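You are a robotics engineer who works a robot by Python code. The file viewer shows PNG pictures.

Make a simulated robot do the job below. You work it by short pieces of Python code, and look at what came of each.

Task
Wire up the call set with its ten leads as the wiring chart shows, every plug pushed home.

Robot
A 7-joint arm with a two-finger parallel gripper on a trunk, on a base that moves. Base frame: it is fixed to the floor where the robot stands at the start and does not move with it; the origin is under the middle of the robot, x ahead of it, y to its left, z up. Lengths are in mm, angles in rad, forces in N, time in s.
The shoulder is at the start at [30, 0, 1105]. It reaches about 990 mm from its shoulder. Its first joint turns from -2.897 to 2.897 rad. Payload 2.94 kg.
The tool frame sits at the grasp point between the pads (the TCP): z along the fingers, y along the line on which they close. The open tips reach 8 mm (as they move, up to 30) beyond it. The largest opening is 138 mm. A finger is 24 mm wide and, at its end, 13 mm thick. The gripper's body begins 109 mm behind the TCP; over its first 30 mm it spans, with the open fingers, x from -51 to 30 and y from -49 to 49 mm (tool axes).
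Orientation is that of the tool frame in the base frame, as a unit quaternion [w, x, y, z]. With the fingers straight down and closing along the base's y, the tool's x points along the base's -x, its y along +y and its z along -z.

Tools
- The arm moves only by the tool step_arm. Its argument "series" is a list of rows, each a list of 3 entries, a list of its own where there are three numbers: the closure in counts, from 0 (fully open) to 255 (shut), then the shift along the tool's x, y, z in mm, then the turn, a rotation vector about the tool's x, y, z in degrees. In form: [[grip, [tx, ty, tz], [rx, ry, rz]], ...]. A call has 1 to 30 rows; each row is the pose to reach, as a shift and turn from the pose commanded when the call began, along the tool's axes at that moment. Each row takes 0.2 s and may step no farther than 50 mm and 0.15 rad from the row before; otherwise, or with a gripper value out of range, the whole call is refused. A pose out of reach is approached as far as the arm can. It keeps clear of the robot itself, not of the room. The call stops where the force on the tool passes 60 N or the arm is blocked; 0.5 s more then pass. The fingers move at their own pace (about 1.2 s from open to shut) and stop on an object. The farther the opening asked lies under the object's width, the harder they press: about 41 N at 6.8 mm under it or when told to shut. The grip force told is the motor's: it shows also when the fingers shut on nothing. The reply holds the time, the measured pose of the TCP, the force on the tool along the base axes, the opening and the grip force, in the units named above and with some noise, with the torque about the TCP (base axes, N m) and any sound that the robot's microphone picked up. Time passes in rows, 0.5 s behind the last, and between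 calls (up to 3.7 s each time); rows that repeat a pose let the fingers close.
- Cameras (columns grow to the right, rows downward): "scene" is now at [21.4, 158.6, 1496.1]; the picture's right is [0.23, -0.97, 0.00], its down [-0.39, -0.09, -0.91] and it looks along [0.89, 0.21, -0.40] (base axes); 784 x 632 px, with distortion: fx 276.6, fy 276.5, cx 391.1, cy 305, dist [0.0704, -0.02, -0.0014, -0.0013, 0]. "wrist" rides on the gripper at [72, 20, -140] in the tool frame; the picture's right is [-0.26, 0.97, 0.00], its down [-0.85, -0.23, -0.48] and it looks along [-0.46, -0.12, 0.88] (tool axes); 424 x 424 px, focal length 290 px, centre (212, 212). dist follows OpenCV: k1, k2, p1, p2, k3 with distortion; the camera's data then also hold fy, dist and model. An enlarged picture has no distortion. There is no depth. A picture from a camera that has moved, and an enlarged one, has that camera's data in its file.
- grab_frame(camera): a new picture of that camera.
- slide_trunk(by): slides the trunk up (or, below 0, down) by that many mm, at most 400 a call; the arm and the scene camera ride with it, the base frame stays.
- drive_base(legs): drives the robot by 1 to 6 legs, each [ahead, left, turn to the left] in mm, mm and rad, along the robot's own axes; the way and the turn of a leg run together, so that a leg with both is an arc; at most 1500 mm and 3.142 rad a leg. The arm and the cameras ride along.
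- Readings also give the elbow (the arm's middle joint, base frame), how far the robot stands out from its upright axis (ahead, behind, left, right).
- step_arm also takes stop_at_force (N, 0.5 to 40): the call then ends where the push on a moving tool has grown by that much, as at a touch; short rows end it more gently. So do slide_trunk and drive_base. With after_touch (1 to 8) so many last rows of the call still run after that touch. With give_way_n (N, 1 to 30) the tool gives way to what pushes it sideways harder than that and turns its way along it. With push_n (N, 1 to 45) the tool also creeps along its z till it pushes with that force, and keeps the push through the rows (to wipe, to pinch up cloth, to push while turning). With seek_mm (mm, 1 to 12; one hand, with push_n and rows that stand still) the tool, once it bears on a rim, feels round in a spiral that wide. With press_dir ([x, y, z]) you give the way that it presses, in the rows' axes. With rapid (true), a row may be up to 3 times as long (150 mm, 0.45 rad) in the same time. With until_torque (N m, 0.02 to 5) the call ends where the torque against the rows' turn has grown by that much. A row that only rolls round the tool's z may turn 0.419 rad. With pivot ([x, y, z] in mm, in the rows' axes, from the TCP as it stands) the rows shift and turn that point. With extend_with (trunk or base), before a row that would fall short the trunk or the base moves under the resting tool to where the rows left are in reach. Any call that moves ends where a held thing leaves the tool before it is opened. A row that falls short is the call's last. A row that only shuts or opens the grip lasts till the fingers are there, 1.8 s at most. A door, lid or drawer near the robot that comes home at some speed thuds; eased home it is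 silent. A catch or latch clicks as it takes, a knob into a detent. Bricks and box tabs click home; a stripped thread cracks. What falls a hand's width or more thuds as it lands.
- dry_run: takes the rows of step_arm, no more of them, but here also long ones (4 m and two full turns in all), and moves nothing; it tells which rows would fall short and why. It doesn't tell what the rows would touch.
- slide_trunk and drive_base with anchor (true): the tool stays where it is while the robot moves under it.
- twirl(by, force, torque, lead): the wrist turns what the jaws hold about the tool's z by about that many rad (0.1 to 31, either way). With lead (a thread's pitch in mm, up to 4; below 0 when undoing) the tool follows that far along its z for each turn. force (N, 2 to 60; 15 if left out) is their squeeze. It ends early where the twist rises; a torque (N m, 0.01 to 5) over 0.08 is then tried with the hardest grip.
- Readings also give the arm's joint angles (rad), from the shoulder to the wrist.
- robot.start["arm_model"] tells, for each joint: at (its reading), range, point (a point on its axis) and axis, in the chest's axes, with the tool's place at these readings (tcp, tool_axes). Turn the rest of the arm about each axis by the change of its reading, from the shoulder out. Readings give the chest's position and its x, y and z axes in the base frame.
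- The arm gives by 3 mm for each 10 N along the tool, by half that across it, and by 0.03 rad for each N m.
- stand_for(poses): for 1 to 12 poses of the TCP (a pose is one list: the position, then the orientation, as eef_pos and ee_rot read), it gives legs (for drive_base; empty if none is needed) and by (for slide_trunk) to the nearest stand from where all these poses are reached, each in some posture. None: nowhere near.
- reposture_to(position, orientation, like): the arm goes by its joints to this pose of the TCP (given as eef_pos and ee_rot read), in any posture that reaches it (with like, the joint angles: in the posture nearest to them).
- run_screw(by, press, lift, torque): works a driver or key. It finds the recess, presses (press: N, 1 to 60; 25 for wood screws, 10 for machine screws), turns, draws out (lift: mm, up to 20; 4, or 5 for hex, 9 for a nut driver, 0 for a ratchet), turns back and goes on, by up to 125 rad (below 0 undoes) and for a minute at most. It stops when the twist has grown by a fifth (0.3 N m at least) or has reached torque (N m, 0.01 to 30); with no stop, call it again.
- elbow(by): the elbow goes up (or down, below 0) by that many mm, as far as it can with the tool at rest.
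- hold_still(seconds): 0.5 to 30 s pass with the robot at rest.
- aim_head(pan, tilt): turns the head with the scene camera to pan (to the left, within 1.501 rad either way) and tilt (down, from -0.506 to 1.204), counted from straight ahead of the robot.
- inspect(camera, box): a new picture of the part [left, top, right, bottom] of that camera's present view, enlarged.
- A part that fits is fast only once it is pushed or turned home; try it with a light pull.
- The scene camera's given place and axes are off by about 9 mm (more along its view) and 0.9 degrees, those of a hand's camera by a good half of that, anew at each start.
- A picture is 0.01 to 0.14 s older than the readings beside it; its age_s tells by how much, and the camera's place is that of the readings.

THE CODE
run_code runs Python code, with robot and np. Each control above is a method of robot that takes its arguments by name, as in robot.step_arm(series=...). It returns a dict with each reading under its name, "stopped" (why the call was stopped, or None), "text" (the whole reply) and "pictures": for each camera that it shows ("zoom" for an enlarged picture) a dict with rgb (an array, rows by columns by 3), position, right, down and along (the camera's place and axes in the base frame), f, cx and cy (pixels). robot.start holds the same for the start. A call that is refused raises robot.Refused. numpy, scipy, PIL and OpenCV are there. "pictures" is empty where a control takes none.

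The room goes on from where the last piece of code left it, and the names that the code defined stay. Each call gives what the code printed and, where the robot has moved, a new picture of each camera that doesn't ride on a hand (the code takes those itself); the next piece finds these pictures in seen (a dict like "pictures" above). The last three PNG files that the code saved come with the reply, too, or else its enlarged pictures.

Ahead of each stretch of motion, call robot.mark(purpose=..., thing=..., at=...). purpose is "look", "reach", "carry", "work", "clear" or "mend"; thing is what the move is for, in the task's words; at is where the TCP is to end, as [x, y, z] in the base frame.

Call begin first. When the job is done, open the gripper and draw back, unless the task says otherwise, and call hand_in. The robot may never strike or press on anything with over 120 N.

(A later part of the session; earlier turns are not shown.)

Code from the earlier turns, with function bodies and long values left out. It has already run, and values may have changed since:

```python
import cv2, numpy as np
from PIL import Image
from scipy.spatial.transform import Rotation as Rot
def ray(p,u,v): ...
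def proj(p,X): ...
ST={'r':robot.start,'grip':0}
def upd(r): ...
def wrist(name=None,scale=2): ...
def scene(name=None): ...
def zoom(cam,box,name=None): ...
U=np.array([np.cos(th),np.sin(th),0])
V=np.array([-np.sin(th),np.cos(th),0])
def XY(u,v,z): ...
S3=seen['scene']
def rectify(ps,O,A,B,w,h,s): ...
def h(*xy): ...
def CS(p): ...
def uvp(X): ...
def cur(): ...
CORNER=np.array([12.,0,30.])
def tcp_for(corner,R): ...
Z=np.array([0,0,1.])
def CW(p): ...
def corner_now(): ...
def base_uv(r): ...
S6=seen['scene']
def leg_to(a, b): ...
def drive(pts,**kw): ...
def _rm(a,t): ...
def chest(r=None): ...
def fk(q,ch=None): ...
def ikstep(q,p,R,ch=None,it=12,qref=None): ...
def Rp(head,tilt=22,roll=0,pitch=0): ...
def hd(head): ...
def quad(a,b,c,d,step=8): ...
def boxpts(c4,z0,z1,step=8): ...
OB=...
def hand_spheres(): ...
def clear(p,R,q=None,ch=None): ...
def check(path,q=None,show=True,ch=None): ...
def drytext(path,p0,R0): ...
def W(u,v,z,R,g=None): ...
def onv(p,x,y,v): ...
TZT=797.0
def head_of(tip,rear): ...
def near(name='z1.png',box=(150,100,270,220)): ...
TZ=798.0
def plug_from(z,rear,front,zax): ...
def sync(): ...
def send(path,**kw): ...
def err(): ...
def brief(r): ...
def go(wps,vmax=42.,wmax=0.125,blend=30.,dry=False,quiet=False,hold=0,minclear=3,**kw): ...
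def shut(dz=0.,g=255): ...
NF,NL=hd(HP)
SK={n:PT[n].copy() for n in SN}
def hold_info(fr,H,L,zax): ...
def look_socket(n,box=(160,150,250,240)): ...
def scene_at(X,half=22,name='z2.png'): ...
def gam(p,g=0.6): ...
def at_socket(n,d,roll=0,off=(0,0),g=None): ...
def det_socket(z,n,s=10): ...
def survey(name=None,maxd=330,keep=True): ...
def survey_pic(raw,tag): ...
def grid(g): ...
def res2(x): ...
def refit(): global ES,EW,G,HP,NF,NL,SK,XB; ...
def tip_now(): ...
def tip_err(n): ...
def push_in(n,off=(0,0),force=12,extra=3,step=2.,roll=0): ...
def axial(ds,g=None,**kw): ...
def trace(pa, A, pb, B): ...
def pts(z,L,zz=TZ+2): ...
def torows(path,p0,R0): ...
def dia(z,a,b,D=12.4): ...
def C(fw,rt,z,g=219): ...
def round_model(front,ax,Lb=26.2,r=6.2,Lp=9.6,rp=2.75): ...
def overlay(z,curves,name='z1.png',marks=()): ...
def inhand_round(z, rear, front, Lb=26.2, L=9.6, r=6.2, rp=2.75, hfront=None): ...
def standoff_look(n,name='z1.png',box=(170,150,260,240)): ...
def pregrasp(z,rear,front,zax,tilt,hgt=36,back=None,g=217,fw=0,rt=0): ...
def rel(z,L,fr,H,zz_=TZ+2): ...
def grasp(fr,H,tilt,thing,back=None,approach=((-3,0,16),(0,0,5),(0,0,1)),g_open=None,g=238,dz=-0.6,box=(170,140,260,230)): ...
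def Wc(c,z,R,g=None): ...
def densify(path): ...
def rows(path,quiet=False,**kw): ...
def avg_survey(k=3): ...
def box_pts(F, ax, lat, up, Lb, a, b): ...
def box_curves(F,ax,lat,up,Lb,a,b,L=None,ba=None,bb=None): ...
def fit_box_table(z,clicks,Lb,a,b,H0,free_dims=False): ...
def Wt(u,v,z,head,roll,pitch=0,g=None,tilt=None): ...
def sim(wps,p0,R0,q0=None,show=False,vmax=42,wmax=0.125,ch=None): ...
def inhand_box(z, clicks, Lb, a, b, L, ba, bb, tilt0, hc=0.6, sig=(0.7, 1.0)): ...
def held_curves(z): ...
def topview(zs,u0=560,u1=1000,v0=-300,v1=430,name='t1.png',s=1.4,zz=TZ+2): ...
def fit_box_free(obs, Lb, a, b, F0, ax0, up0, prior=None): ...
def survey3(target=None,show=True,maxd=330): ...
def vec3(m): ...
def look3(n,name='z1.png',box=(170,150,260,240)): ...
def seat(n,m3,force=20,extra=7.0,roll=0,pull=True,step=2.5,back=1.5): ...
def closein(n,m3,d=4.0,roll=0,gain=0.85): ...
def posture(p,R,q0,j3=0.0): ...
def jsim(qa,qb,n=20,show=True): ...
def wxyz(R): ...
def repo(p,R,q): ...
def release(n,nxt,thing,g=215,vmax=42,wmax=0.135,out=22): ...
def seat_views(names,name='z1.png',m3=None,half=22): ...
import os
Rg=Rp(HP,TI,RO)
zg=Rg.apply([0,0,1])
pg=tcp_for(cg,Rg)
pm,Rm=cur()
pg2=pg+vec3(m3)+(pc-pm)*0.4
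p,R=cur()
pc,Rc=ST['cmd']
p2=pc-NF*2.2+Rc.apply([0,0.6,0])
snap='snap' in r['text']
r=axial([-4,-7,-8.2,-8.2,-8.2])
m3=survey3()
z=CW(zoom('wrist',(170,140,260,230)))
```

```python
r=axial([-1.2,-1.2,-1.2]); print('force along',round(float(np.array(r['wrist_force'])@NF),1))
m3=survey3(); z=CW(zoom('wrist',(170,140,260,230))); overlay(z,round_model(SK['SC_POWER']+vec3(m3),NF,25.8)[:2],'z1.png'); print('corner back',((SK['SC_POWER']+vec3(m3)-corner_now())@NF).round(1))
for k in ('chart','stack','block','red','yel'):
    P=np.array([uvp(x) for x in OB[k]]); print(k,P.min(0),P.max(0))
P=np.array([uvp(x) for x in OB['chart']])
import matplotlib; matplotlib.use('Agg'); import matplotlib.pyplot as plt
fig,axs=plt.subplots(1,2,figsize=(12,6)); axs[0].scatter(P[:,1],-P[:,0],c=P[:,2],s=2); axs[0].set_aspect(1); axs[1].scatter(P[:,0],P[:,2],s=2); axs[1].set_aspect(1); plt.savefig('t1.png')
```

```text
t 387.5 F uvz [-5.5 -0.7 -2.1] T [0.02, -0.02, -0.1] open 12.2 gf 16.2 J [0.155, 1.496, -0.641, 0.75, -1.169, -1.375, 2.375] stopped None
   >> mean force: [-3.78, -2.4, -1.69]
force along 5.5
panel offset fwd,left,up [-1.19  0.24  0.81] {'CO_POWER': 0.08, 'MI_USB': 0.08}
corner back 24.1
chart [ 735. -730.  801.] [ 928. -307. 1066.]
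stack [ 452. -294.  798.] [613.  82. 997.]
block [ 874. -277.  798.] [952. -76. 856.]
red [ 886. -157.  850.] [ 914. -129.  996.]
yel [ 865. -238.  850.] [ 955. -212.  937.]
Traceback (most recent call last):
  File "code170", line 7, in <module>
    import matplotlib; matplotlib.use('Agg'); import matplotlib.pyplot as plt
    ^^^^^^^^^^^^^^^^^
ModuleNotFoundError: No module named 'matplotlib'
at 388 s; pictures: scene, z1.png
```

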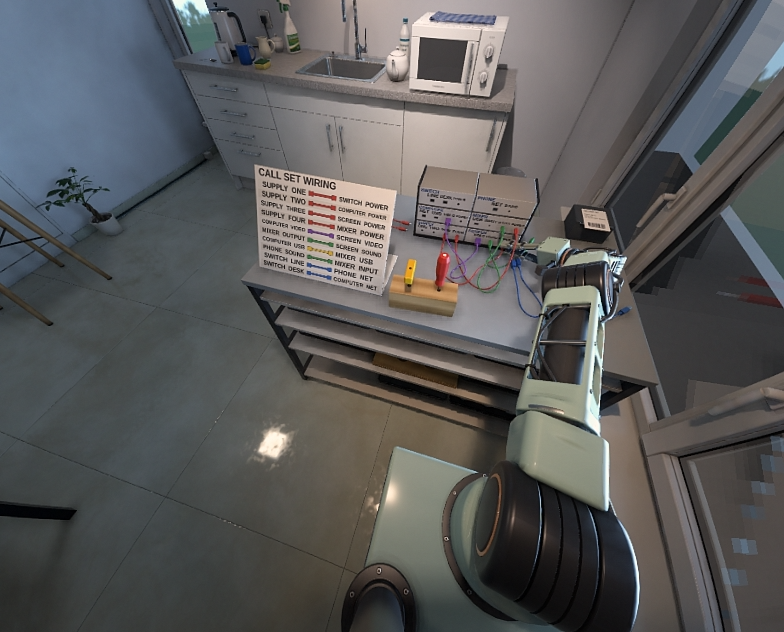

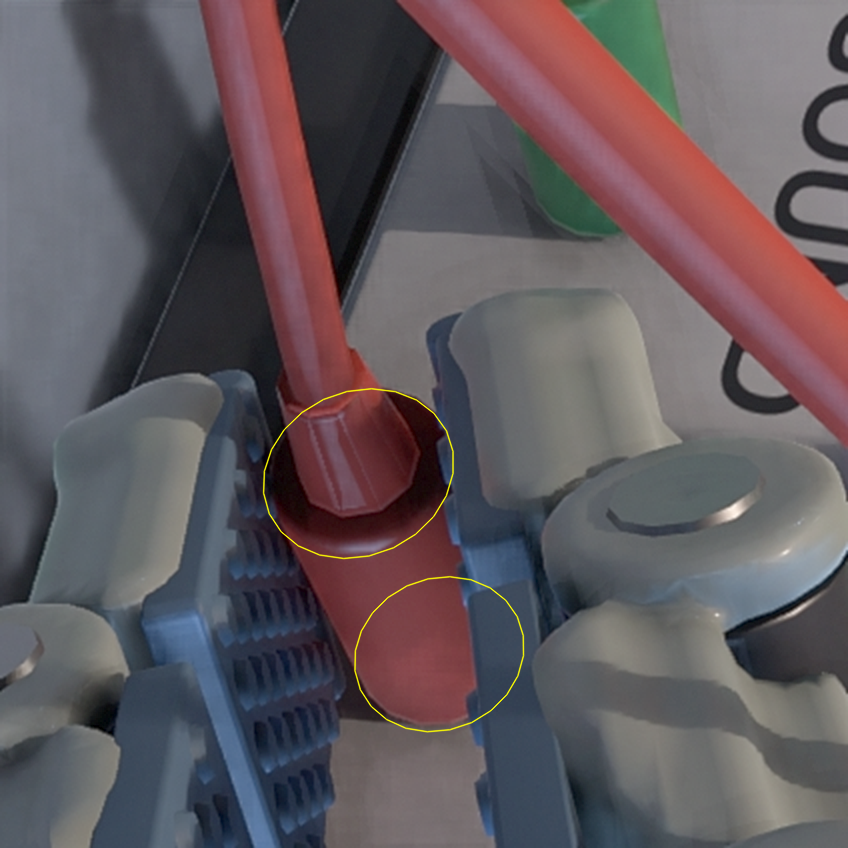

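```python
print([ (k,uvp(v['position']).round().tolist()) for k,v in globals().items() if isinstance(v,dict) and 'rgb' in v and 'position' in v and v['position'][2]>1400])
def topview(zs,u0=560,u1=1000,v0=-300,v1=430,name='t1.png',s=1.4,zz=TZ+2,gam=0.75):
    im=rectify(zs if isinstance(zs,list) else [zs],XY(u0,v0,zz),V,U,v1-v0,u1-u0,s); im=(255*(im/255.)**gam).astype(np.uint8)
    for u in range(int(np.ceil(u0/50)*50),u1,50):
        y=int((u-u0)*s); cv2.line(im,(0,y),(8,y),(255,255,0),1); cv2.putText(im,str(u),(10,y+4),0,0.4,(255,255,0),1)
        for v in range(int(np.ceil(v0/50)*50),v1,50): cv2.circle(im,(int((v-v0)*s),y),1,(255,255,255),-1)
    for v in range(int(np.ceil(v0/50)*50),v1,50):
        x=int((v-v0)*s); cv2.putText(im,str(v),(x-14,12),0,0.4,(255,255,0),1)
    Image.fromarray(im).save(name)
topview(CS(S6),330,800,-780,-250,'t1.png',1.8); topview(CS(S3),330,800,-780,-250,'t2.png',1.8)
```

```text
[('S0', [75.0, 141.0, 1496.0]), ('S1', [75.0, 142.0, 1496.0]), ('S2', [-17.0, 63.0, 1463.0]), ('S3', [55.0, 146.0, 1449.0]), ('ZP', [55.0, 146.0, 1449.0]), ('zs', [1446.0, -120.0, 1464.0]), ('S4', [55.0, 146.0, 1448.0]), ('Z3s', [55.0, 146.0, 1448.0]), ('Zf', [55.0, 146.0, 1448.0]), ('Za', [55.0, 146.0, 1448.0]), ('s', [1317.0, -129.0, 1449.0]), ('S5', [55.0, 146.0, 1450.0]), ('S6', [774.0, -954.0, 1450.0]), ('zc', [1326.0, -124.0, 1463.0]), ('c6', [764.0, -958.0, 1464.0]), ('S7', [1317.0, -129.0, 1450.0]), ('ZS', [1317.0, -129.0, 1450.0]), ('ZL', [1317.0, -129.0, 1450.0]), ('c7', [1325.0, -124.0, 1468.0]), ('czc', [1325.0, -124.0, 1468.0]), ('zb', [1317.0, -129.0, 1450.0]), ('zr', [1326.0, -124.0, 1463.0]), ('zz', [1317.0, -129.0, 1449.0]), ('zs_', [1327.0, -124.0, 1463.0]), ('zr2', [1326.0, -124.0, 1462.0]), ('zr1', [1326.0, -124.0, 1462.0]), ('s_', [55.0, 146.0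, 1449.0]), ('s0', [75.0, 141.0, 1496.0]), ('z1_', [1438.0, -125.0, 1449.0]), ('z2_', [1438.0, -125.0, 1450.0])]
at 388 s; pictures: t1.png, t2.png
```

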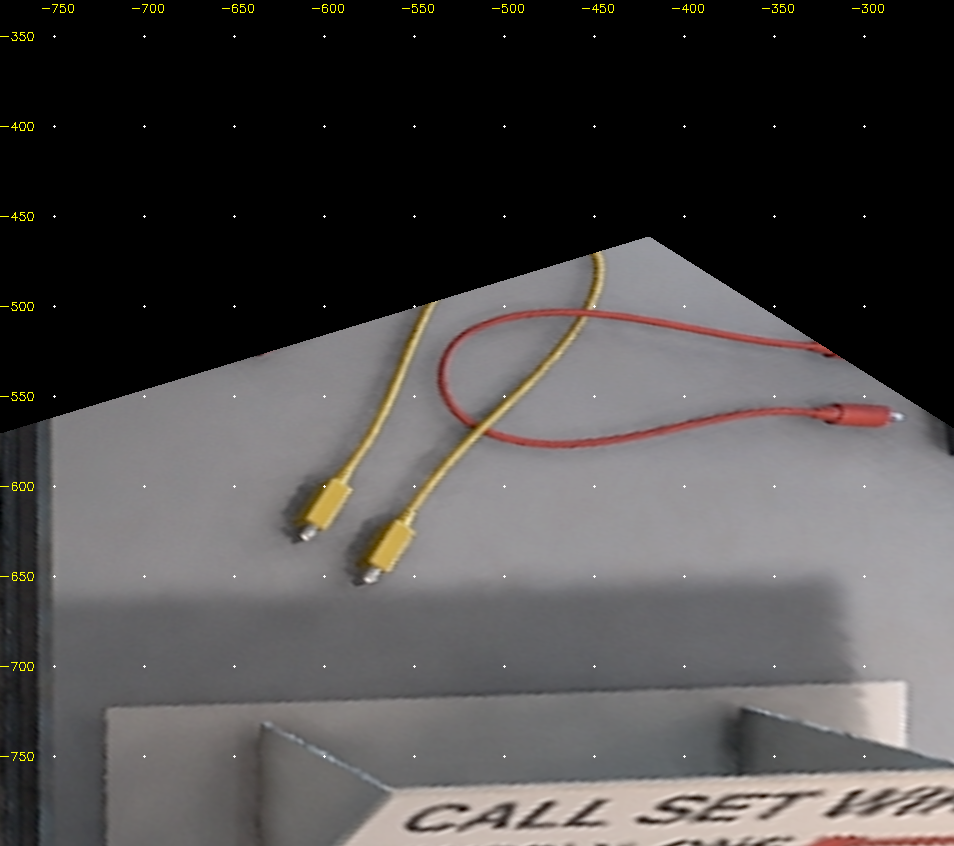

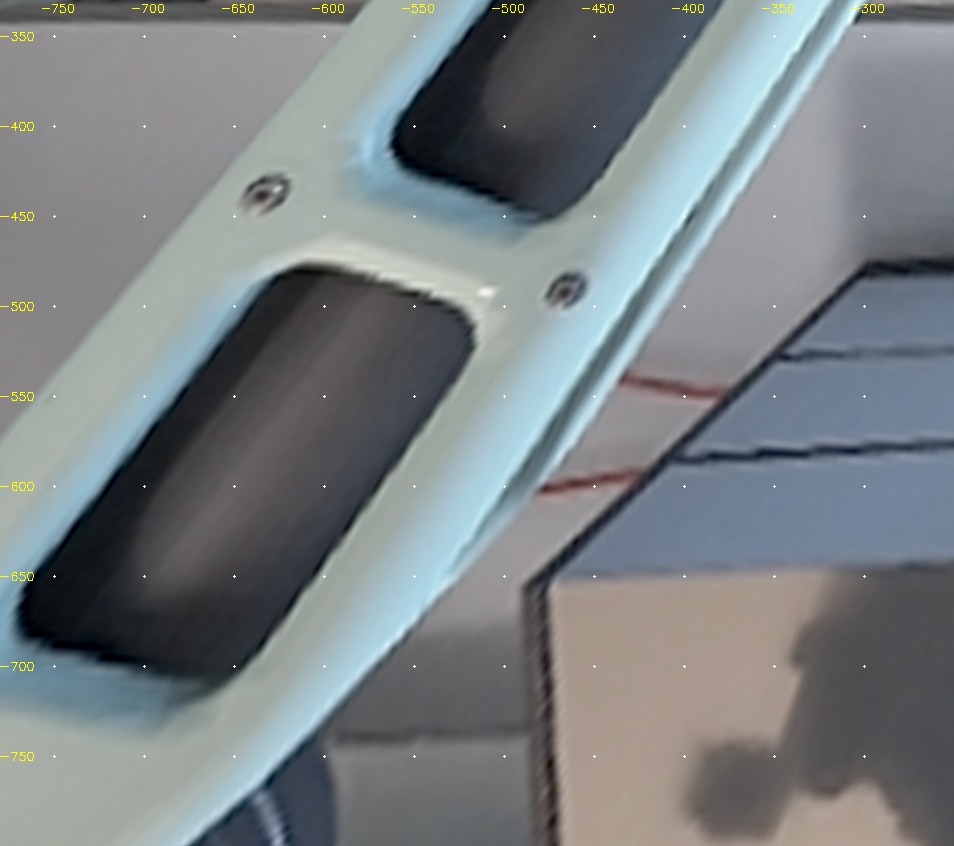

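```python
def chest_at(u,v,head,up=0):
    # chest pose for a base at (u,v,head)
    t,M=chest(); b=base_uv(ST['r']); Rz=Rot.from_euler('z',head-b[2],degrees=True)
    return XY(u,v,0)+Rz.apply(t-XY(b[0],b[1],0))+Z*up, Rz.as_matrix()@M
def post(p,R,q0,j3=0.0,ch=None):
    q=np.array(q0,float)
    for i in range(25): q,_=ikstep(q,p,R,ch,qref=np.r_[q[:2],j3,q[3:]])
    q,e=ikstep(q,p,R,ch); return q,e
R=Rp(90,16.5); pgr=tcp_for(XY(583,-346,TZT),R)
for bu,bv in ((1285,-350),(1285,-280),(1300,-400)):
    ch=chest_at(bu,bv,180,125); q,e=post(pgr,R,[0,1.2,0,0.8,0,1.2,1.5],0,ch); print(bu,bv,q.round(2),round(e,4),clear(pgr,R,q,ch))
ch=chest_at(1285,-330,180,125)
Rh=Rp(100,14); ph=tcp_for(XY(620,-345,1050),Rh); qh,e=post(ph,Rh,[0,1.2,0,0.8,0,1.2,1.5],0,ch); print(qh.round(2),e)
pp,RR,_,_=fk(qh); RR=Rot.from_matrix(RR); print('before the ride',uvp(pp+RR.apply(CORNER)))
pc,Rc=ST['cmd']; ax=-Rc.apply([0,0,1]); p1=pc+ax*80
for nm,e_ in (('a',W(720,130,TZ+150,Rp(175,40,45))),('b',W(760,130,TZ+230,Rp(170,50,30)))):
    o=sim([e_],p1,Rc); print(nm,o); jsim(o['q'],qh)
```

```text
1285 -350 [-0.11  1.44 -0.    0.68 -0.33  1.08  1.84] 0.0 {'chart': (70, 'fore'), 'stack': (37, 'palm'), 'block': (272, 'finger'), 'red': (265, 'elbow'), 'yel': (260, 'palm'), 'printer': (568, 'finger'), 'window': (757, 'upper'), 'table': (26, 'finger')}
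1285 -280 [-0.21  1.51 -0.    0.53 -0.3   1.18  1.91] 0.0 {'chart': (59, 'fore'), 'stack': (37, 'palm'), 'block': (272, 'finger'), 'red': (224, 'elbow'), 'yel': (238, 'elbow'), 'printer': (568, 'finger'), 'window': (701, 'upper'), 'table': (26, 'finger')}
1300 -400 [-0.04  1.51 -0.    0.52 -0.32  1.14  1.75] 0.0 {'chart': (57, 'fore'), 'stack': (37, 'palm'), 'block': (272, 'finger'), 'red': (262, 'elbow'), 'yel': (260, 'elbow'), 'printer': (568, 'finger'), 'window': (776, 'palm'), 'table': (26, 'finger')}
[-0.13  0.85 -0.    1.09 -0.26  1.2   1.62] 4.518853229340801e-16
before the ride [766.8 -13.4 925. ]
a {'n': 5, 'lim': 0.5, 'dq': 0.2, 'tot': 2.0, 'em': 0.0, 'cl': {}, 'q': array([-0.06,  0.98, -0.89,  1.59, -1.24, -1.36,  2.03]), 'elbow': array([1090.,   25., 1286.])}
{'stack': (31, 'finger', np.float64(0.74))}
[[719.0, 131.0, 952.0], [633.0, 154.0, 956.0], [580.0, 175.0, 966.0], [567.0, 182.0, 964.0], [592.0, 163.0, 946.0], [649.0, 107.0, 924.0], [734.0, 20.0, 919.0]]
b {'n': 7, 'lim': 0.51, 'dq': 0.24, 'tot': 3.9, 'em': 0.0, 'cl': {}, 'q': array([-0.45,  0.67, -1.13,  1.98, -1.21, -1.  ,  1.84]), 'elbow': array([1181.,  -54., 1378.])}
{'stack': (55, 'finger', np.float64(0.68))}
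[[762.0, 133.0, 1027.0], [694.0, 160.0, 1021.0], [651.0, 173.0, 1013.0], [636.0, 169.0, 995.0], [649.0, 144.0, 966.0], [687.0, 92.0, 936.0], [744.0, 15.0, 922.0]]
at 388 s; pictures: none, as the robot has not moved
```

```python
pc,Rc=ST['cmd']; ax=-Rc.apply([0,0,1]); p1=pc+NF*3.5
path=[(p1,Rc,238),(p1,Rc,217),(p1-NF*2,Rc,217),(p1+ax*10-NF*3,Rc,217),(p1+ax*36-NF*3,Rc,217),(p1+ax*70-NF*3,Rc,217),(p1+ax*100-NF*6+Z*6,Rc,217),(p1+ax*115-NF*12+Z*20,Rc,217)]
check(path)
robot.mark(purpose='clear',thing='plug in SCREEN POWER',at=list(path[-1][0]))
rows(path); m3=survey3(); 
try: seat_views(['SC_POWER','MI_POWER','SC_SOUND','MI_OUTPUT'],m3=m3); os.remove('tmp.png')
except Exception as e: print(e)
```

```text
rows 8 clear {'stack': (19, 'finger', 0), 'window': (57, 'fore', 7), 'table': (18, 'finger', 0)} limit margin 0.41 ikerr 0.000 q end [ 0.22  1.31 -0.71  1.04 -1.24 -1.6   2.26] elbow [1058.3  115.1 1173. ]
t 389.8 F uvz [-1.2  0.5 -0.1] T [-0.01, 0.0, 0.03] open 20.2 gf 0.1 J [0.202, 1.312, -0.737, 1.056, -1.218, -1.611, 2.258] stopped None
panel offset fwd,left,up [ 0.    0.45 -0.15] {'PH_SOUND': 0.0}
at 390 s; pictures: scene, z1.png
```

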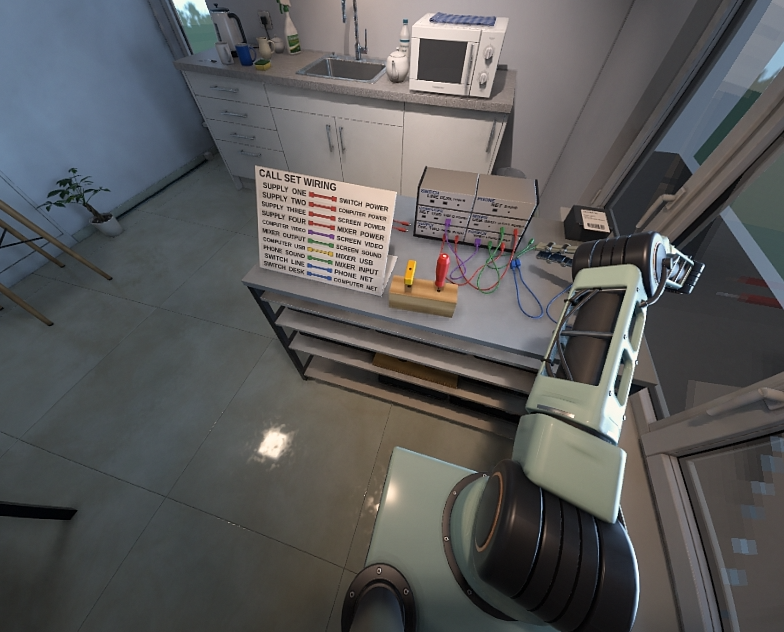

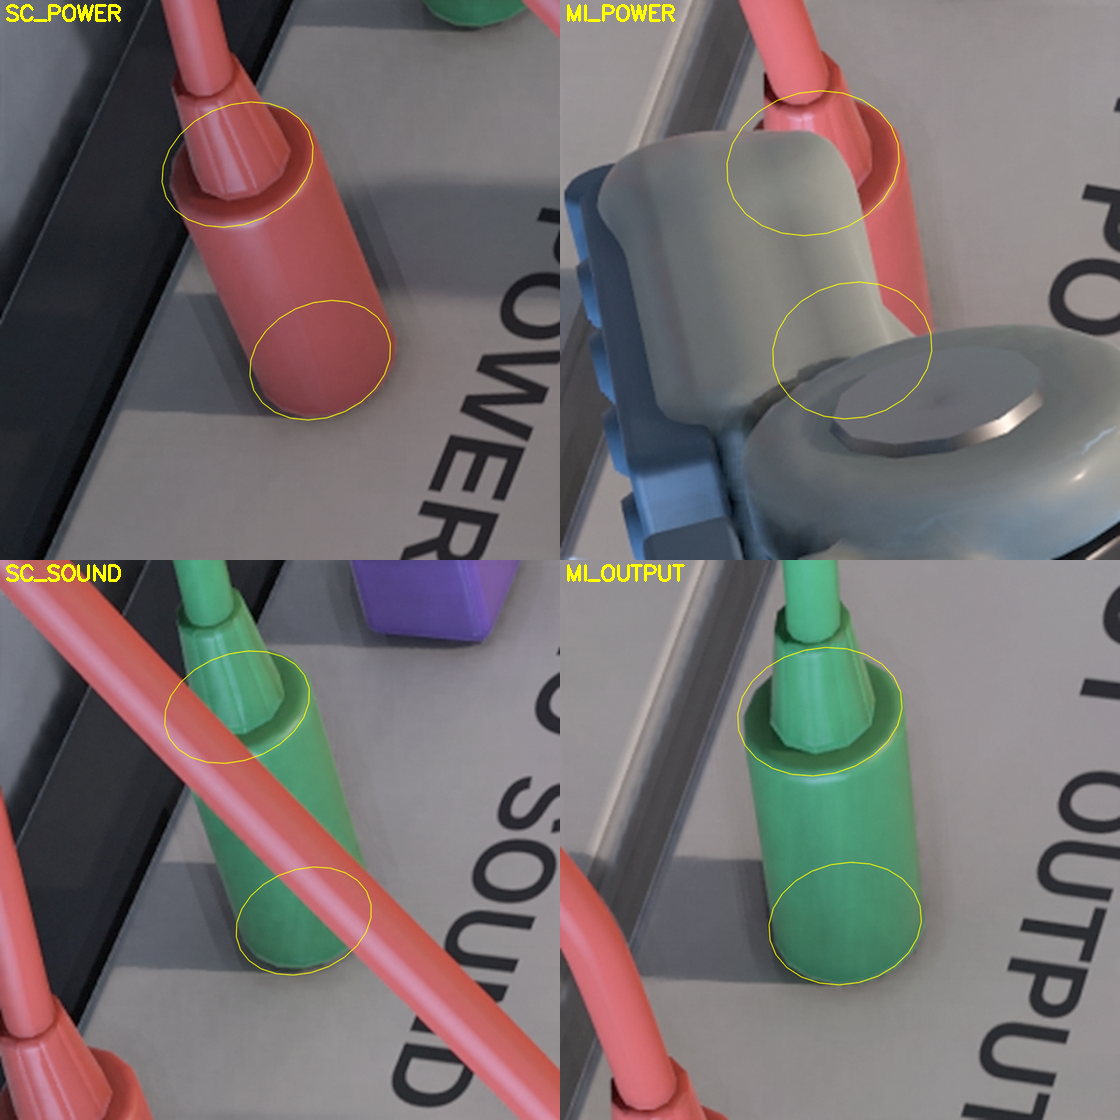

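```python
robot.mark(purpose='reach',thing='third red lead, left of the set',at=list(ph))
r=upd(robot.slide_trunk(by=122)); sync(); brief(r)
ch=chest_at(1285,-335,180,0)
Rh=Rp(100,14); ph=tcp_for(XY(618,-345,1045),Rh); qh,e=post(ph,Rh,[0,1.2,0,0.8,0,1.2,1.5],0.15,ch)
pp,RR,_,_=fk(qh); RR=Rot.from_matrix(RR); qa=np.array(ST['r']['joint angles']); cl=jsim(qa,qh)
if min(v[0] for v in cl.values())>25:
    repo(pp,RR,qh)
    worst={}
    b0=base_uv(ST['r'])
    for s_ in np.linspace(0,1,12):
        c_=chest_at(b0[0]+(1285-b0[0])*s_,b0[1]+(-335-b0[1])*s_,182-2*s_); p_,R_,_,_=fk(qh,c_)
        for k,v in clear(p_,Rot.from_matrix(R_),qh,c_).items(): worst[k]=min(worst.get(k,999),v[0])
    print(worst)
    if min(worst.values())>35:
        r=drive([(1285,-335,180)]); sync(); print(uvp(corner_now())); wrist('w1.png')
```

```text
t 391.8 F uvz [-0.2 -0.5  0.2] T [-0.02, -0.01, 0.0] open 20.2 gf 0.0 J [0.204, 1.307, -0.733, 1.051, -1.222, -1.613, 2.264] stopped None
{'stack': (74, 'finger', np.float64(0.79)), 'window': (58, 'fore', np.float64(0.0))}
[[694.0, 108.0, 1023.0], [582.0, 128.0, 1047.0], [515.0, 159.0, 1073.0], [499.0, 180.0, 1078.0], [532.0, 169.0, 1060.0], [608.0, 113.0, 1036.0], [721.0, 24.0, 1036.0]]
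t 397.9 F uvz [ 0.1 -0.   0. ] T [0.02, 0.01, 0.0] open 20.2 gf 0.0 J [-0.07, 0.862, 0.101, 1.077, -0.349, 1.218, 1.653] stopped None
{'chart': 95, 'stack': 75, 'block': 241, 'red': 153, 'yel': 201, 'printer': 389, 'window': 371, 'table': 273}
t 401.6 F uvz [ 0.6  0.7 -0.4] T [-0.01, 0.02, 0.01] open 20.2 gf 0.1 J [-0.07, 0.862, 0.101, 1.077, -0.347, 1.218, 1.655] stopped None
[1286.1 -329.9 -180. ] [717.0, 283.0, 283.0, 283.0]
[ 615.7 -343.6 1044.3]
at 402 s; pictures: scene, w1.png
```

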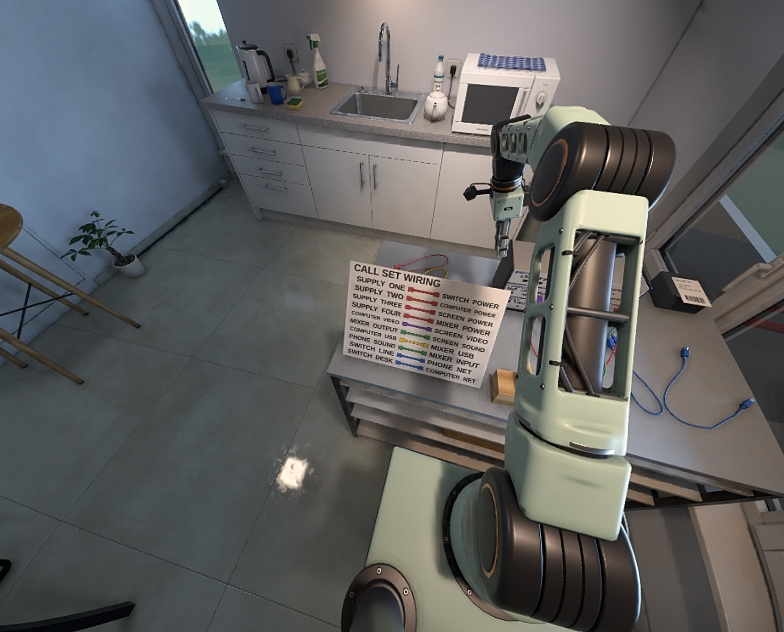

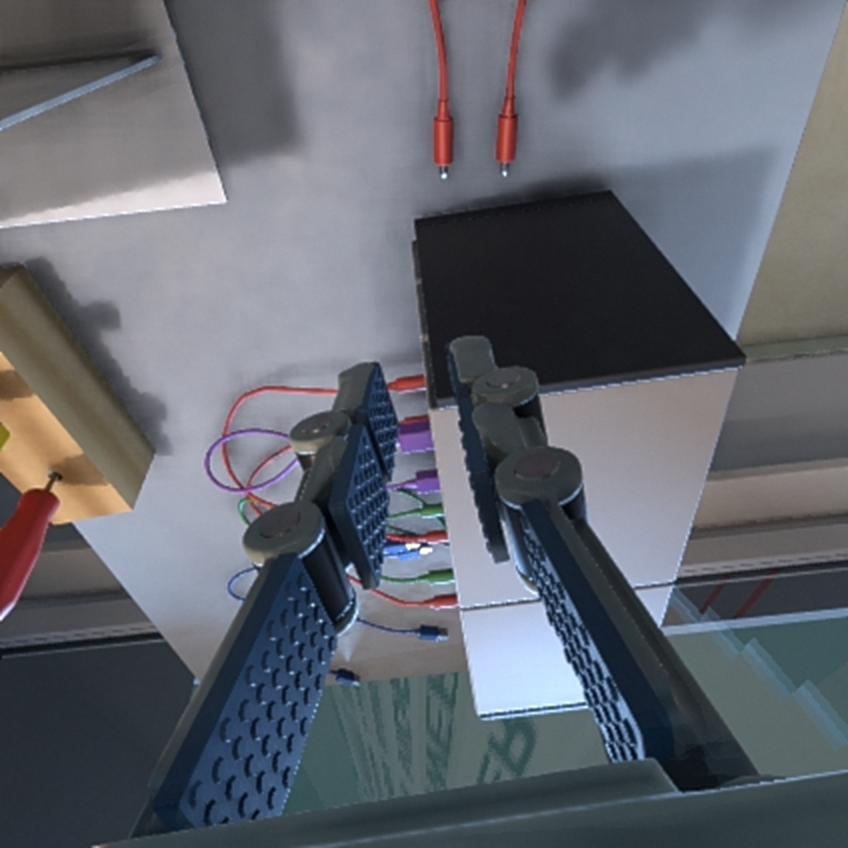

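```python
w=CW(wrist()); z2=near('z2.png',box=(175,180,275,310))
wp,H=pregrasp(w,h(443,119),h(444,162),TZ+6.2,16.5,hgt=38)
wps=[W(590,-356,TZ+170,Rp(H+3,16)),wp]
o=sim(wps+[(wp[0]-Z*38,wp[1],None)],*ST['cmd']); print(o)
if o['lim']>0.2 and min(v[0] for v in o['cl'].values())>20:
    robot.mark(purpose='reach',thing='plug of the third red lead',at=list(wp[0]))
    go(wps,hold=1); z=near()
```

```text
plug front [ 585.  -320.5  804.2] heading 88.6
{'n': 8, 'lim': 0.62, 'dq': 0.09, 'tot': 1.5, 'em': 0.0, 'cl': {'stack': (35, 'palm', 6)}, 'q': array([-0.12,  1.43,  0.03,  0.67, -0.35,  1.1 ,  1.9 ]), 'elbow': array([ 898., -374., 1240.])}
rows 8 clear {'stack': (35, 'palm', 6), 'table': (64, 'finger', 6)} limit margin 0.71 ikerr 0.000 q end [-0.12  1.35  0.03  0.74 -0.35  1.12  1.89] elbow [ 900.2 -373.3 1271.9]
t 403.6 F uvz [-0.1  0.7 -0.8] T [-0.03, 0.01, 0.01] open 20.2 gf 0.1 J [-0.133, 1.344, 0.002, 0.749, -0.319, 1.119, 1.88] stopped None
at 404 s; pictures: scene, z2.png, z1.png
```

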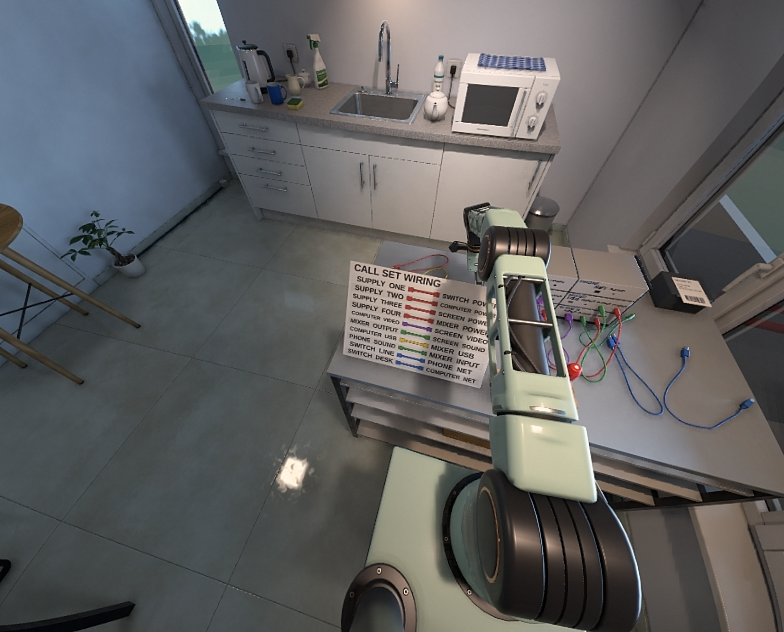

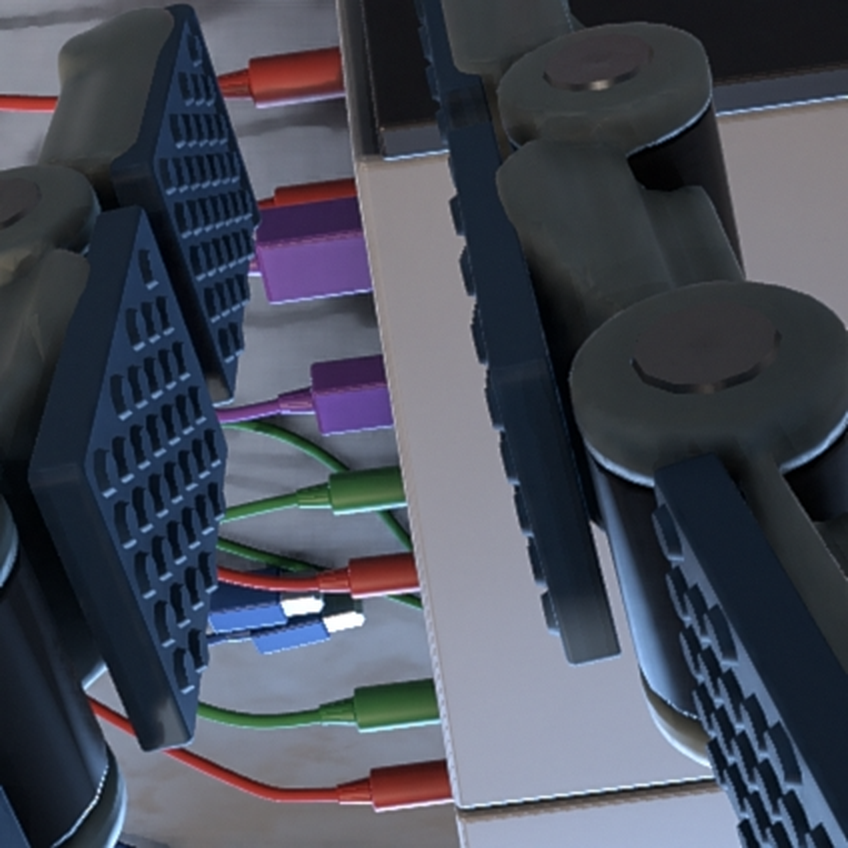

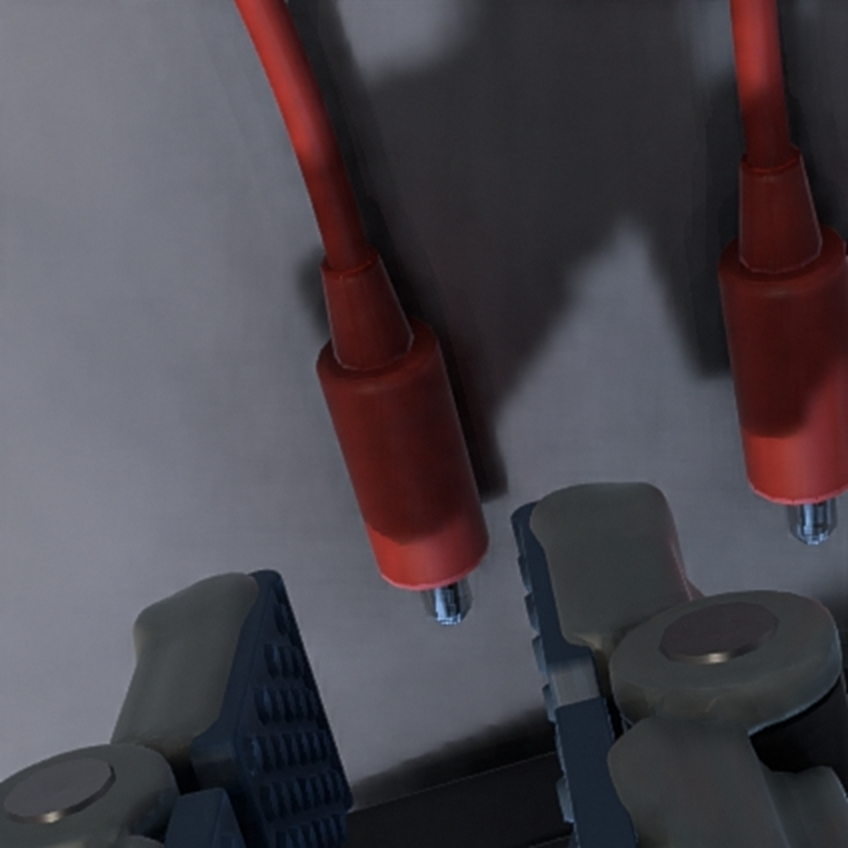

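```python
fr,H=plug_from(z,(378,358),(433,550),TZ+6.2)
z=grasp(fr,H,17.5,'plug of the third red lead',back=24.3)
```

```text
rear [ 583.9 -343.1  804.2] front [ 585.1 -318.3  804.2] len 24.8 head 87.1
t 405.7 F uvz [-0.1  0.1  2.3] T [0.01, -0.01, -0.02] open 12.4 gf 15.8 J [-0.141, 1.44, -0.016, 0.663, -0.314, 1.117, 1.911] stopped None
   >> mean force: [0.81, -0.07, 2.49]
corner [ 584.8 -344.8  797.3] want [ 583.9 -342.6  796.4] (array([ 0.5, -2. ,  1.3]), array([-0.05,  0.12,  0.05]))
at 406 s; pictures: scene, z1.png
```

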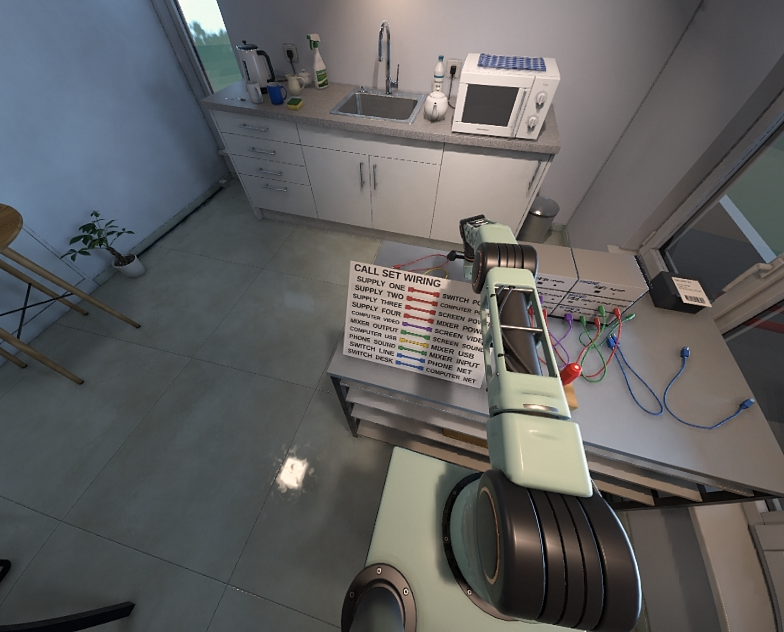

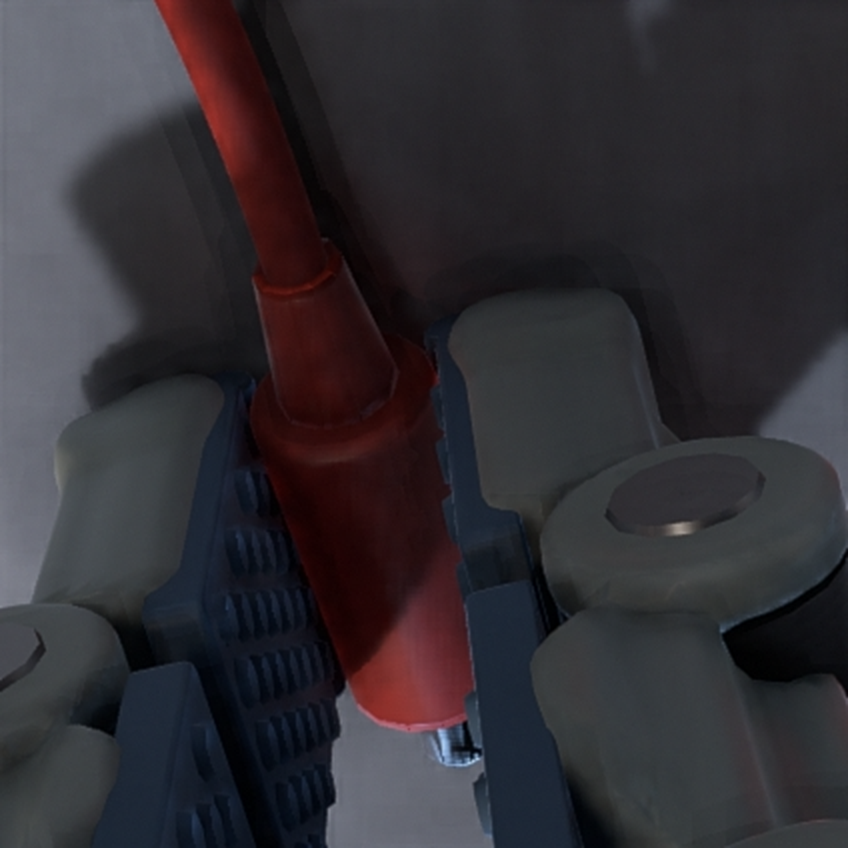

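```python
inhand_round(z,(344,396),(431,667),Lb=25.8); overlay(z,held_curves(z),'z2.png'); sync()
t0=uvp(tip_now()); print(t0)
lift=[Wt(t0[0],t0[1]-14,TZ+60,H,0),Wt(585,-410,TZ+250,95,0,10),Wt(600,-430,TZ+570,105,0,35)]
mid=[Wt(680,-250,TZ+640,145,0,35),Wt(820,20,TZ+620,195,0,35),Wt(862,82,TZ+520,205,0,35)]
lay=[Wt(832,46,TZ+492,208,0,32),Wt(735,-80,TZ+290,205,0,15),Wt(645,-195,TZ+130,190,0,2),at_socket('TWO',18,off=(0,30)),at_socket('TWO',9)]
print(sim(lift,*ST['cmd'])); print(sim(lift+mid+lay,*ST['cmd'],show=4))
```

```text
tool y -0.24 0.24
[-22.8336   0.      34.0954] tilt 18.0
[ 586.6 -310.4  803.8]
{'n': 15, 'lim': 0.16, 'dq': 0.29, 'tot': 3.9, 'em': 0.304, 'cl': {'stack': (43, 'palm', 0)}, 'q': array([-0.61,  0.9 , -0.21,  0.52, -0.73,  1.84,  1.58]), 'elbow': array([1003., -496., 1422.])}
0 [-0.15  1.4  -0.02  0.68 -0.31  1.14  1.92] elbow [ 899. -384. 1251.] wrist [ 581. -430. 1109.]
4 [-0.3   1.21 -0.05  0.68 -0.37  1.38  1.91] elbow [ 922. -430. 1321.] wrist [ 592. -523. 1245.]
8 [-0.43  1.22 -0.12  0.28 -0.49  1.77  1.75] elbow [ 936. -470. 1316.] wrist [ 618. -607. 1376.]
12 [-0.58  0.92 -0.21  0.57 -0.66  1.79  1.66] elbow [ 995. -491. 1417.] wrist [ 689. -651. 1482.]
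16 [-0.6   0.42 -0.23  1.18 -0.82  1.39  1.46] elbow [1106. -422. 1540.] wrist [ 782. -556. 1567.]
20 [-0.43 -0.16 -0.35  1.77 -0.72  0.81  0.89] elbow [1273. -308. 1586.] wrist [ 923. -339. 1602.]
24 [-0.75 -0.53 -1.02  1.81 -0.26  0.71 -0.23] elbow [1357. -193. 1545.] wrist [1020. -102. 1592.]
28 [-1.09 -0.95 -1.33  1.42 -0.32  1.18 -0.81] elbow [1360.  -58. 1440.] wrist [1077.  116. 1556.]
32 [-1.19 -1.1  -1.46  1.46 -0.42  1.21 -0.99] elbow [1342.  -20. 1392.] wrist [1041.  150. 1459.]
36 [-1.36 -1.   -1.68  1.76 -0.58  0.86 -0.76] elbow [1286.  -24. 1418.] wrist [ 944.   42. 1370.]
40 [-1.84 -0.86 -2.08  1.85 -0.74  0.55 -0.28] elbow [1152.  -62. 1446.] wrist [ 844.  -82. 1277.]
44 [-2.46 -0.96 -2.56  1.67 -0.88  0.42  0.32] elbow [1001. -149. 1408.] wrist [ 750. -196. 1166.]
{'n': 47, 'lim': 0.0, 'dq': 0.57, 'tot': 23.0, 'em': 0.326, 'cl': {'chart': (51, 'j6', 46), 'stack': (27, 'palm', 46)}, 'q': array([-2.51, -1.09, -2.57,  1.59, -1.02,  0.43,  0.46]), 'elbow': array([ 977., -148., 1368.])}
at 406 s; pictures: z2.png
```

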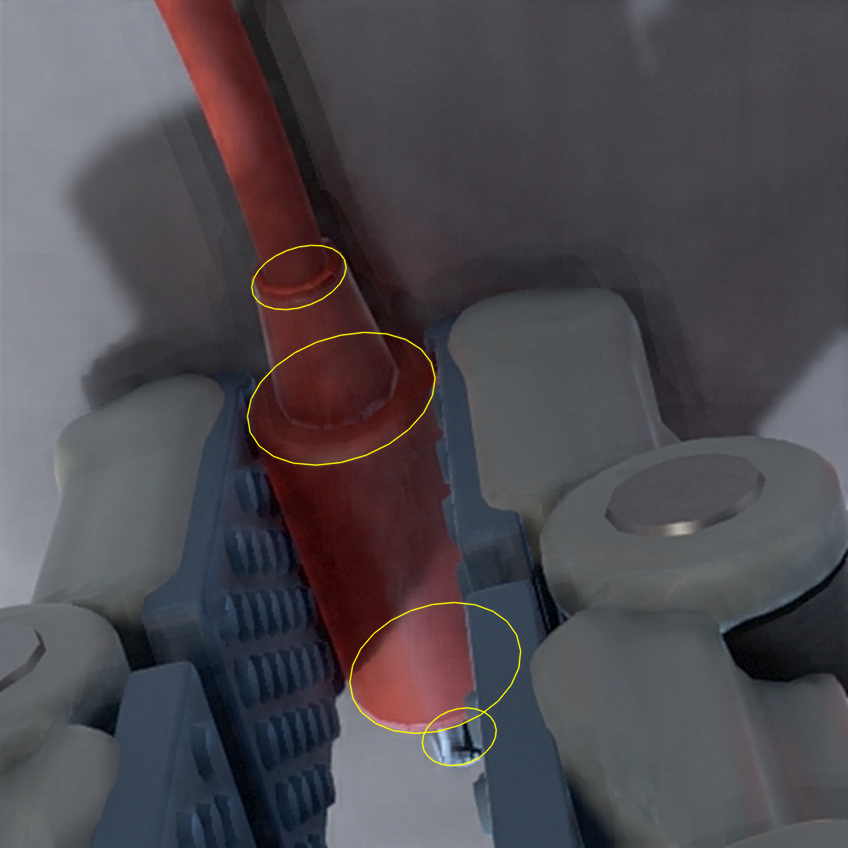

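```python
for pit in (8,15,22):
  for Hm in (150,170):
    lift=[Wt(t0[0]+2,t0[1]-14,TZ+60,H,0),Wt(600,-385,TZ+250,108,0,pit*0.6),Wt(612,-410,TZ+555,122,0,pit+12)]
    mid=[Wt(645,-230,TZ+580,128,0,pit+4),Wt(700,-70,TZ+580,Hm,0,pit),Wt(825,55,TZ+550,200,0,pit),Wt(850,80,TZ+488,205,0,pit)]
    lay=[Wt(820,44,TZ+462,208,0,pit),Wt(730,-80,TZ+280,205,0,pit*0.5),Wt(645,-195,TZ+130,190,0,1),at_socket('TWO',18,off=(0,30)),at_socket('TWO',9)]
    a=sim(lift,*ST['cmd']); b=sim(lift+mid+lay,*ST['cmd']); print(pit,Hm,a['lim'],a['em'],a['q'],b)
```

```text
8 150 0.36 0.0 [-0.46  0.69 -0.04  0.69 -0.64  1.65  1.36] {'n': 47, 'lim': 0.4, 'dq': 0.23, 'tot': 15.7, 'em': 0.0, 'cl': {'chart': (56, 'cam', 45), 'stack': (27, 'palm', 46)}, 'q': array([ 0.18,  0.98, -0.08,  1.59,  0.5 ,  0.3 , -0.72]), 'elbow': array([ 943., -270., 1396.])}
8 170 0.36 0.0 [-0.46  0.69 -0.04  0.69 -0.64  1.65  1.36] {'n': 46, 'lim': 0.4, 'dq': 0.25, 'tot': 15.7, 'em': 0.0, 'cl': {'chart': (56, 'cam', 44), 'stack': (27, 'palm', 45)}, 'q': array([ 0.18,  0.98, -0.07,  1.59,  0.49,  0.3 , -0.71]), 'elbow': array([ 943., -269., 1396.])}
15 150 0.45 0.0 [-0.53  0.65 -0.1   0.85 -0.72  1.56  1.45] {'n': 47, 'lim': 0.48, 'dq': 0.28, 'tot': 16.7, 'em': 0.0, 'cl': {'chart': (56, 'cam', 45), 'stack': (27, 'palm', 46)}, 'q': array([ 0.09,  1.  , -0.21,  1.59,  0.77,  0.35, -0.92]), 'elbow': array([ 937., -295., 1393.])}
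15 170 0.45 0.0 [-0.53  0.65 -0.1   0.85 -0.72  1.56  1.45] {'n': 46, 'lim': 0.48, 'dq': 0.3, 'tot': 16.7, 'em': 0.0, 'cl': {'chart': (56, 'cam', 44), 'stack': (27, 'palm', 45)}, 'q': array([ 0.09,  0.99, -0.2 ,  1.59,  0.76,  0.35, -0.91]), 'elbow': array([ 938., -294., 1393.])}
22 150 0.51 0.0 [-0.61  0.63 -0.17  0.97 -0.81  1.5   1.54] {'n': 46, 'lim': 0.43, 'dq': 0.35, 'tot': 18.2, 'em': 0.0, 'cl': {'chart': (56, 'cam', 44), 'stack': (27, 'palm', 45)}, 'q': array([-0.05,  1.03, -0.4 ,  1.59,  1.06,  0.45, -1.11]), 'elbow': array([ 931., -331., 1383.])}
22 170 0.51 0.0 [-0.61  0.63 -0.17  0.97 -0.81  1.5   1.54] {'n': 45, 'lim': 0.44, 'dq': 0.38, 'tot': 18.2, 'em': 0.0, 'cl': {'chart': (56, 'cam', 43), 'stack': (27, 'palm', 44)}, 'q': array([-0.04,  1.03, -0.38,  1.59,  1.05,  0.44, -1.1 ]), 'elbow': array([ 931., -329., 1384.])}
at 406 s; pictures: none, as the robot has not moved
```

```python
pit=12
lift=[Wt(t0[0]+2,t0[1]-14,TZ+60,H,0),Wt(600,-385,TZ+250,108,0,pit*0.6),Wt(612,-410,TZ+575,122,0,pit+14)]
robot.mark(purpose='carry',thing='third red lead, lifted clear of the yellow one on its way to SUPPLY TWO',at=list(lift[-1][0]))
go(lift,vmax=30); zoom('scene',(340,110,540,310),'z1.png'); wrist('w1.png');
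```

```text
rows 21 clear {'stack': (41, 'palm', 0), 'table': (40, 'finger', 0)} limit margin 0.38 ikerr 0.000 q end [-0.52  0.67 -0.09  0.73 -0.71  1.63  1.38] elbow [1036.2 -451.2 1484.8]
t 410.4 F uvz [ 0.5 -0.3  0.2] T [0.01, -0.01, 0.0] open 12.4 gf 16.3 J [-0.51, 0.689, -0.075, 0.707, -0.716, 1.641, 1.379] stopped None
at 411 s; pictures: scene, z1.png, w1.png
```

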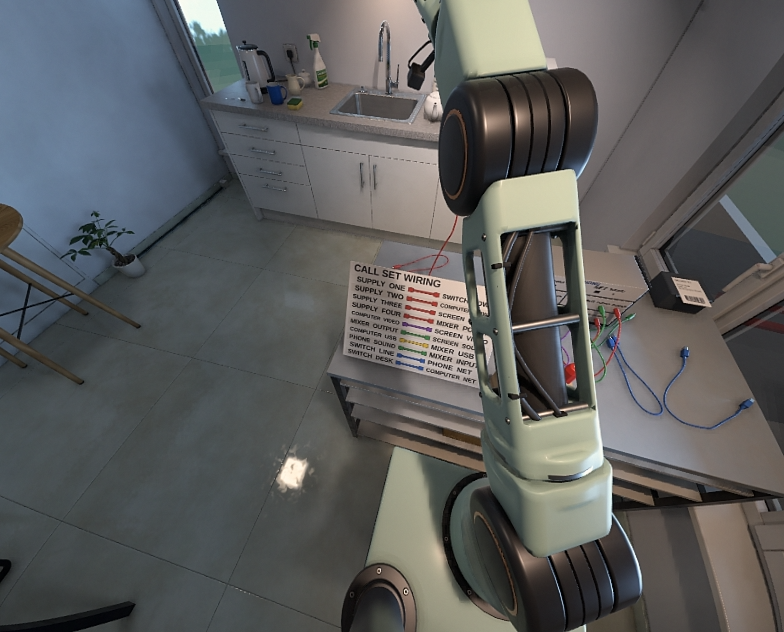

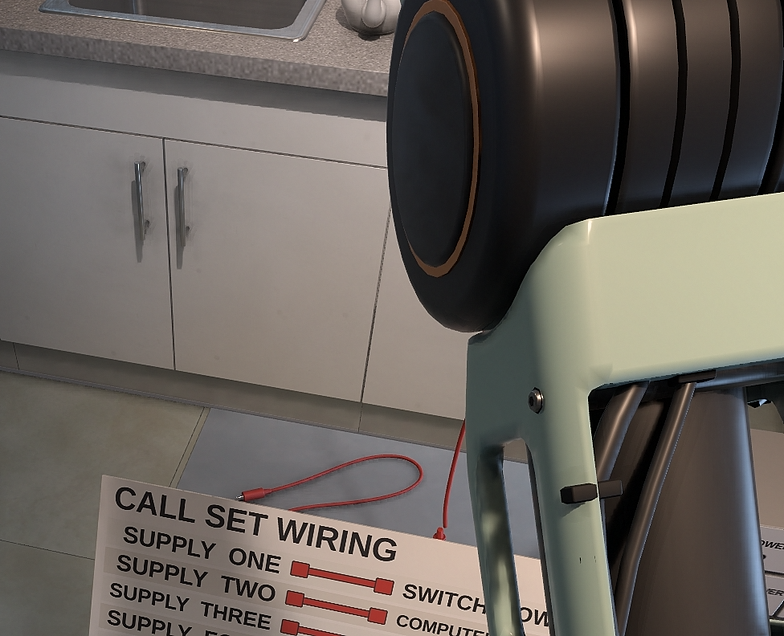

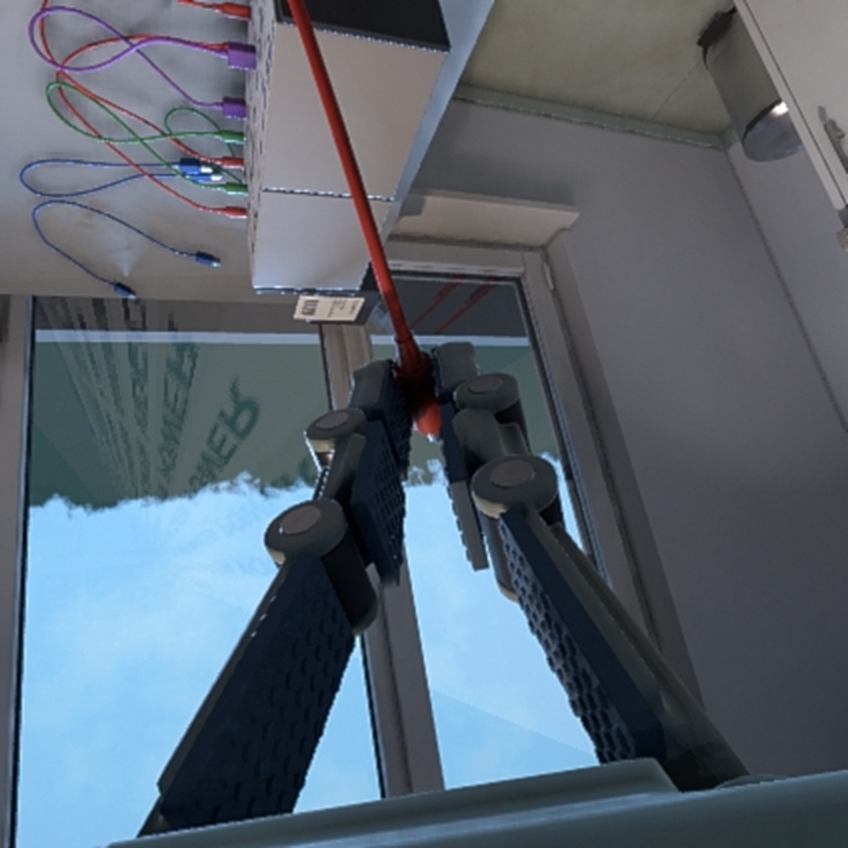

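```python
zs=CS(zoom('scene',(425,235,470,280),'z1.png'))
o,d=ray(zs,*proj(zs,CS(scene())['position']+ray(CS(scene()),446,269)[1]*1000))
for uu in (620,650,680): print(uvp(o+d*((uu-o@U)/(d@U))))
```

```text
[ 620.  -471.8  952.1]
[ 650.  -472.1  980.2]
[ 680.  -472.5 1008.4]
at 416 s; pictures: z1.png
```

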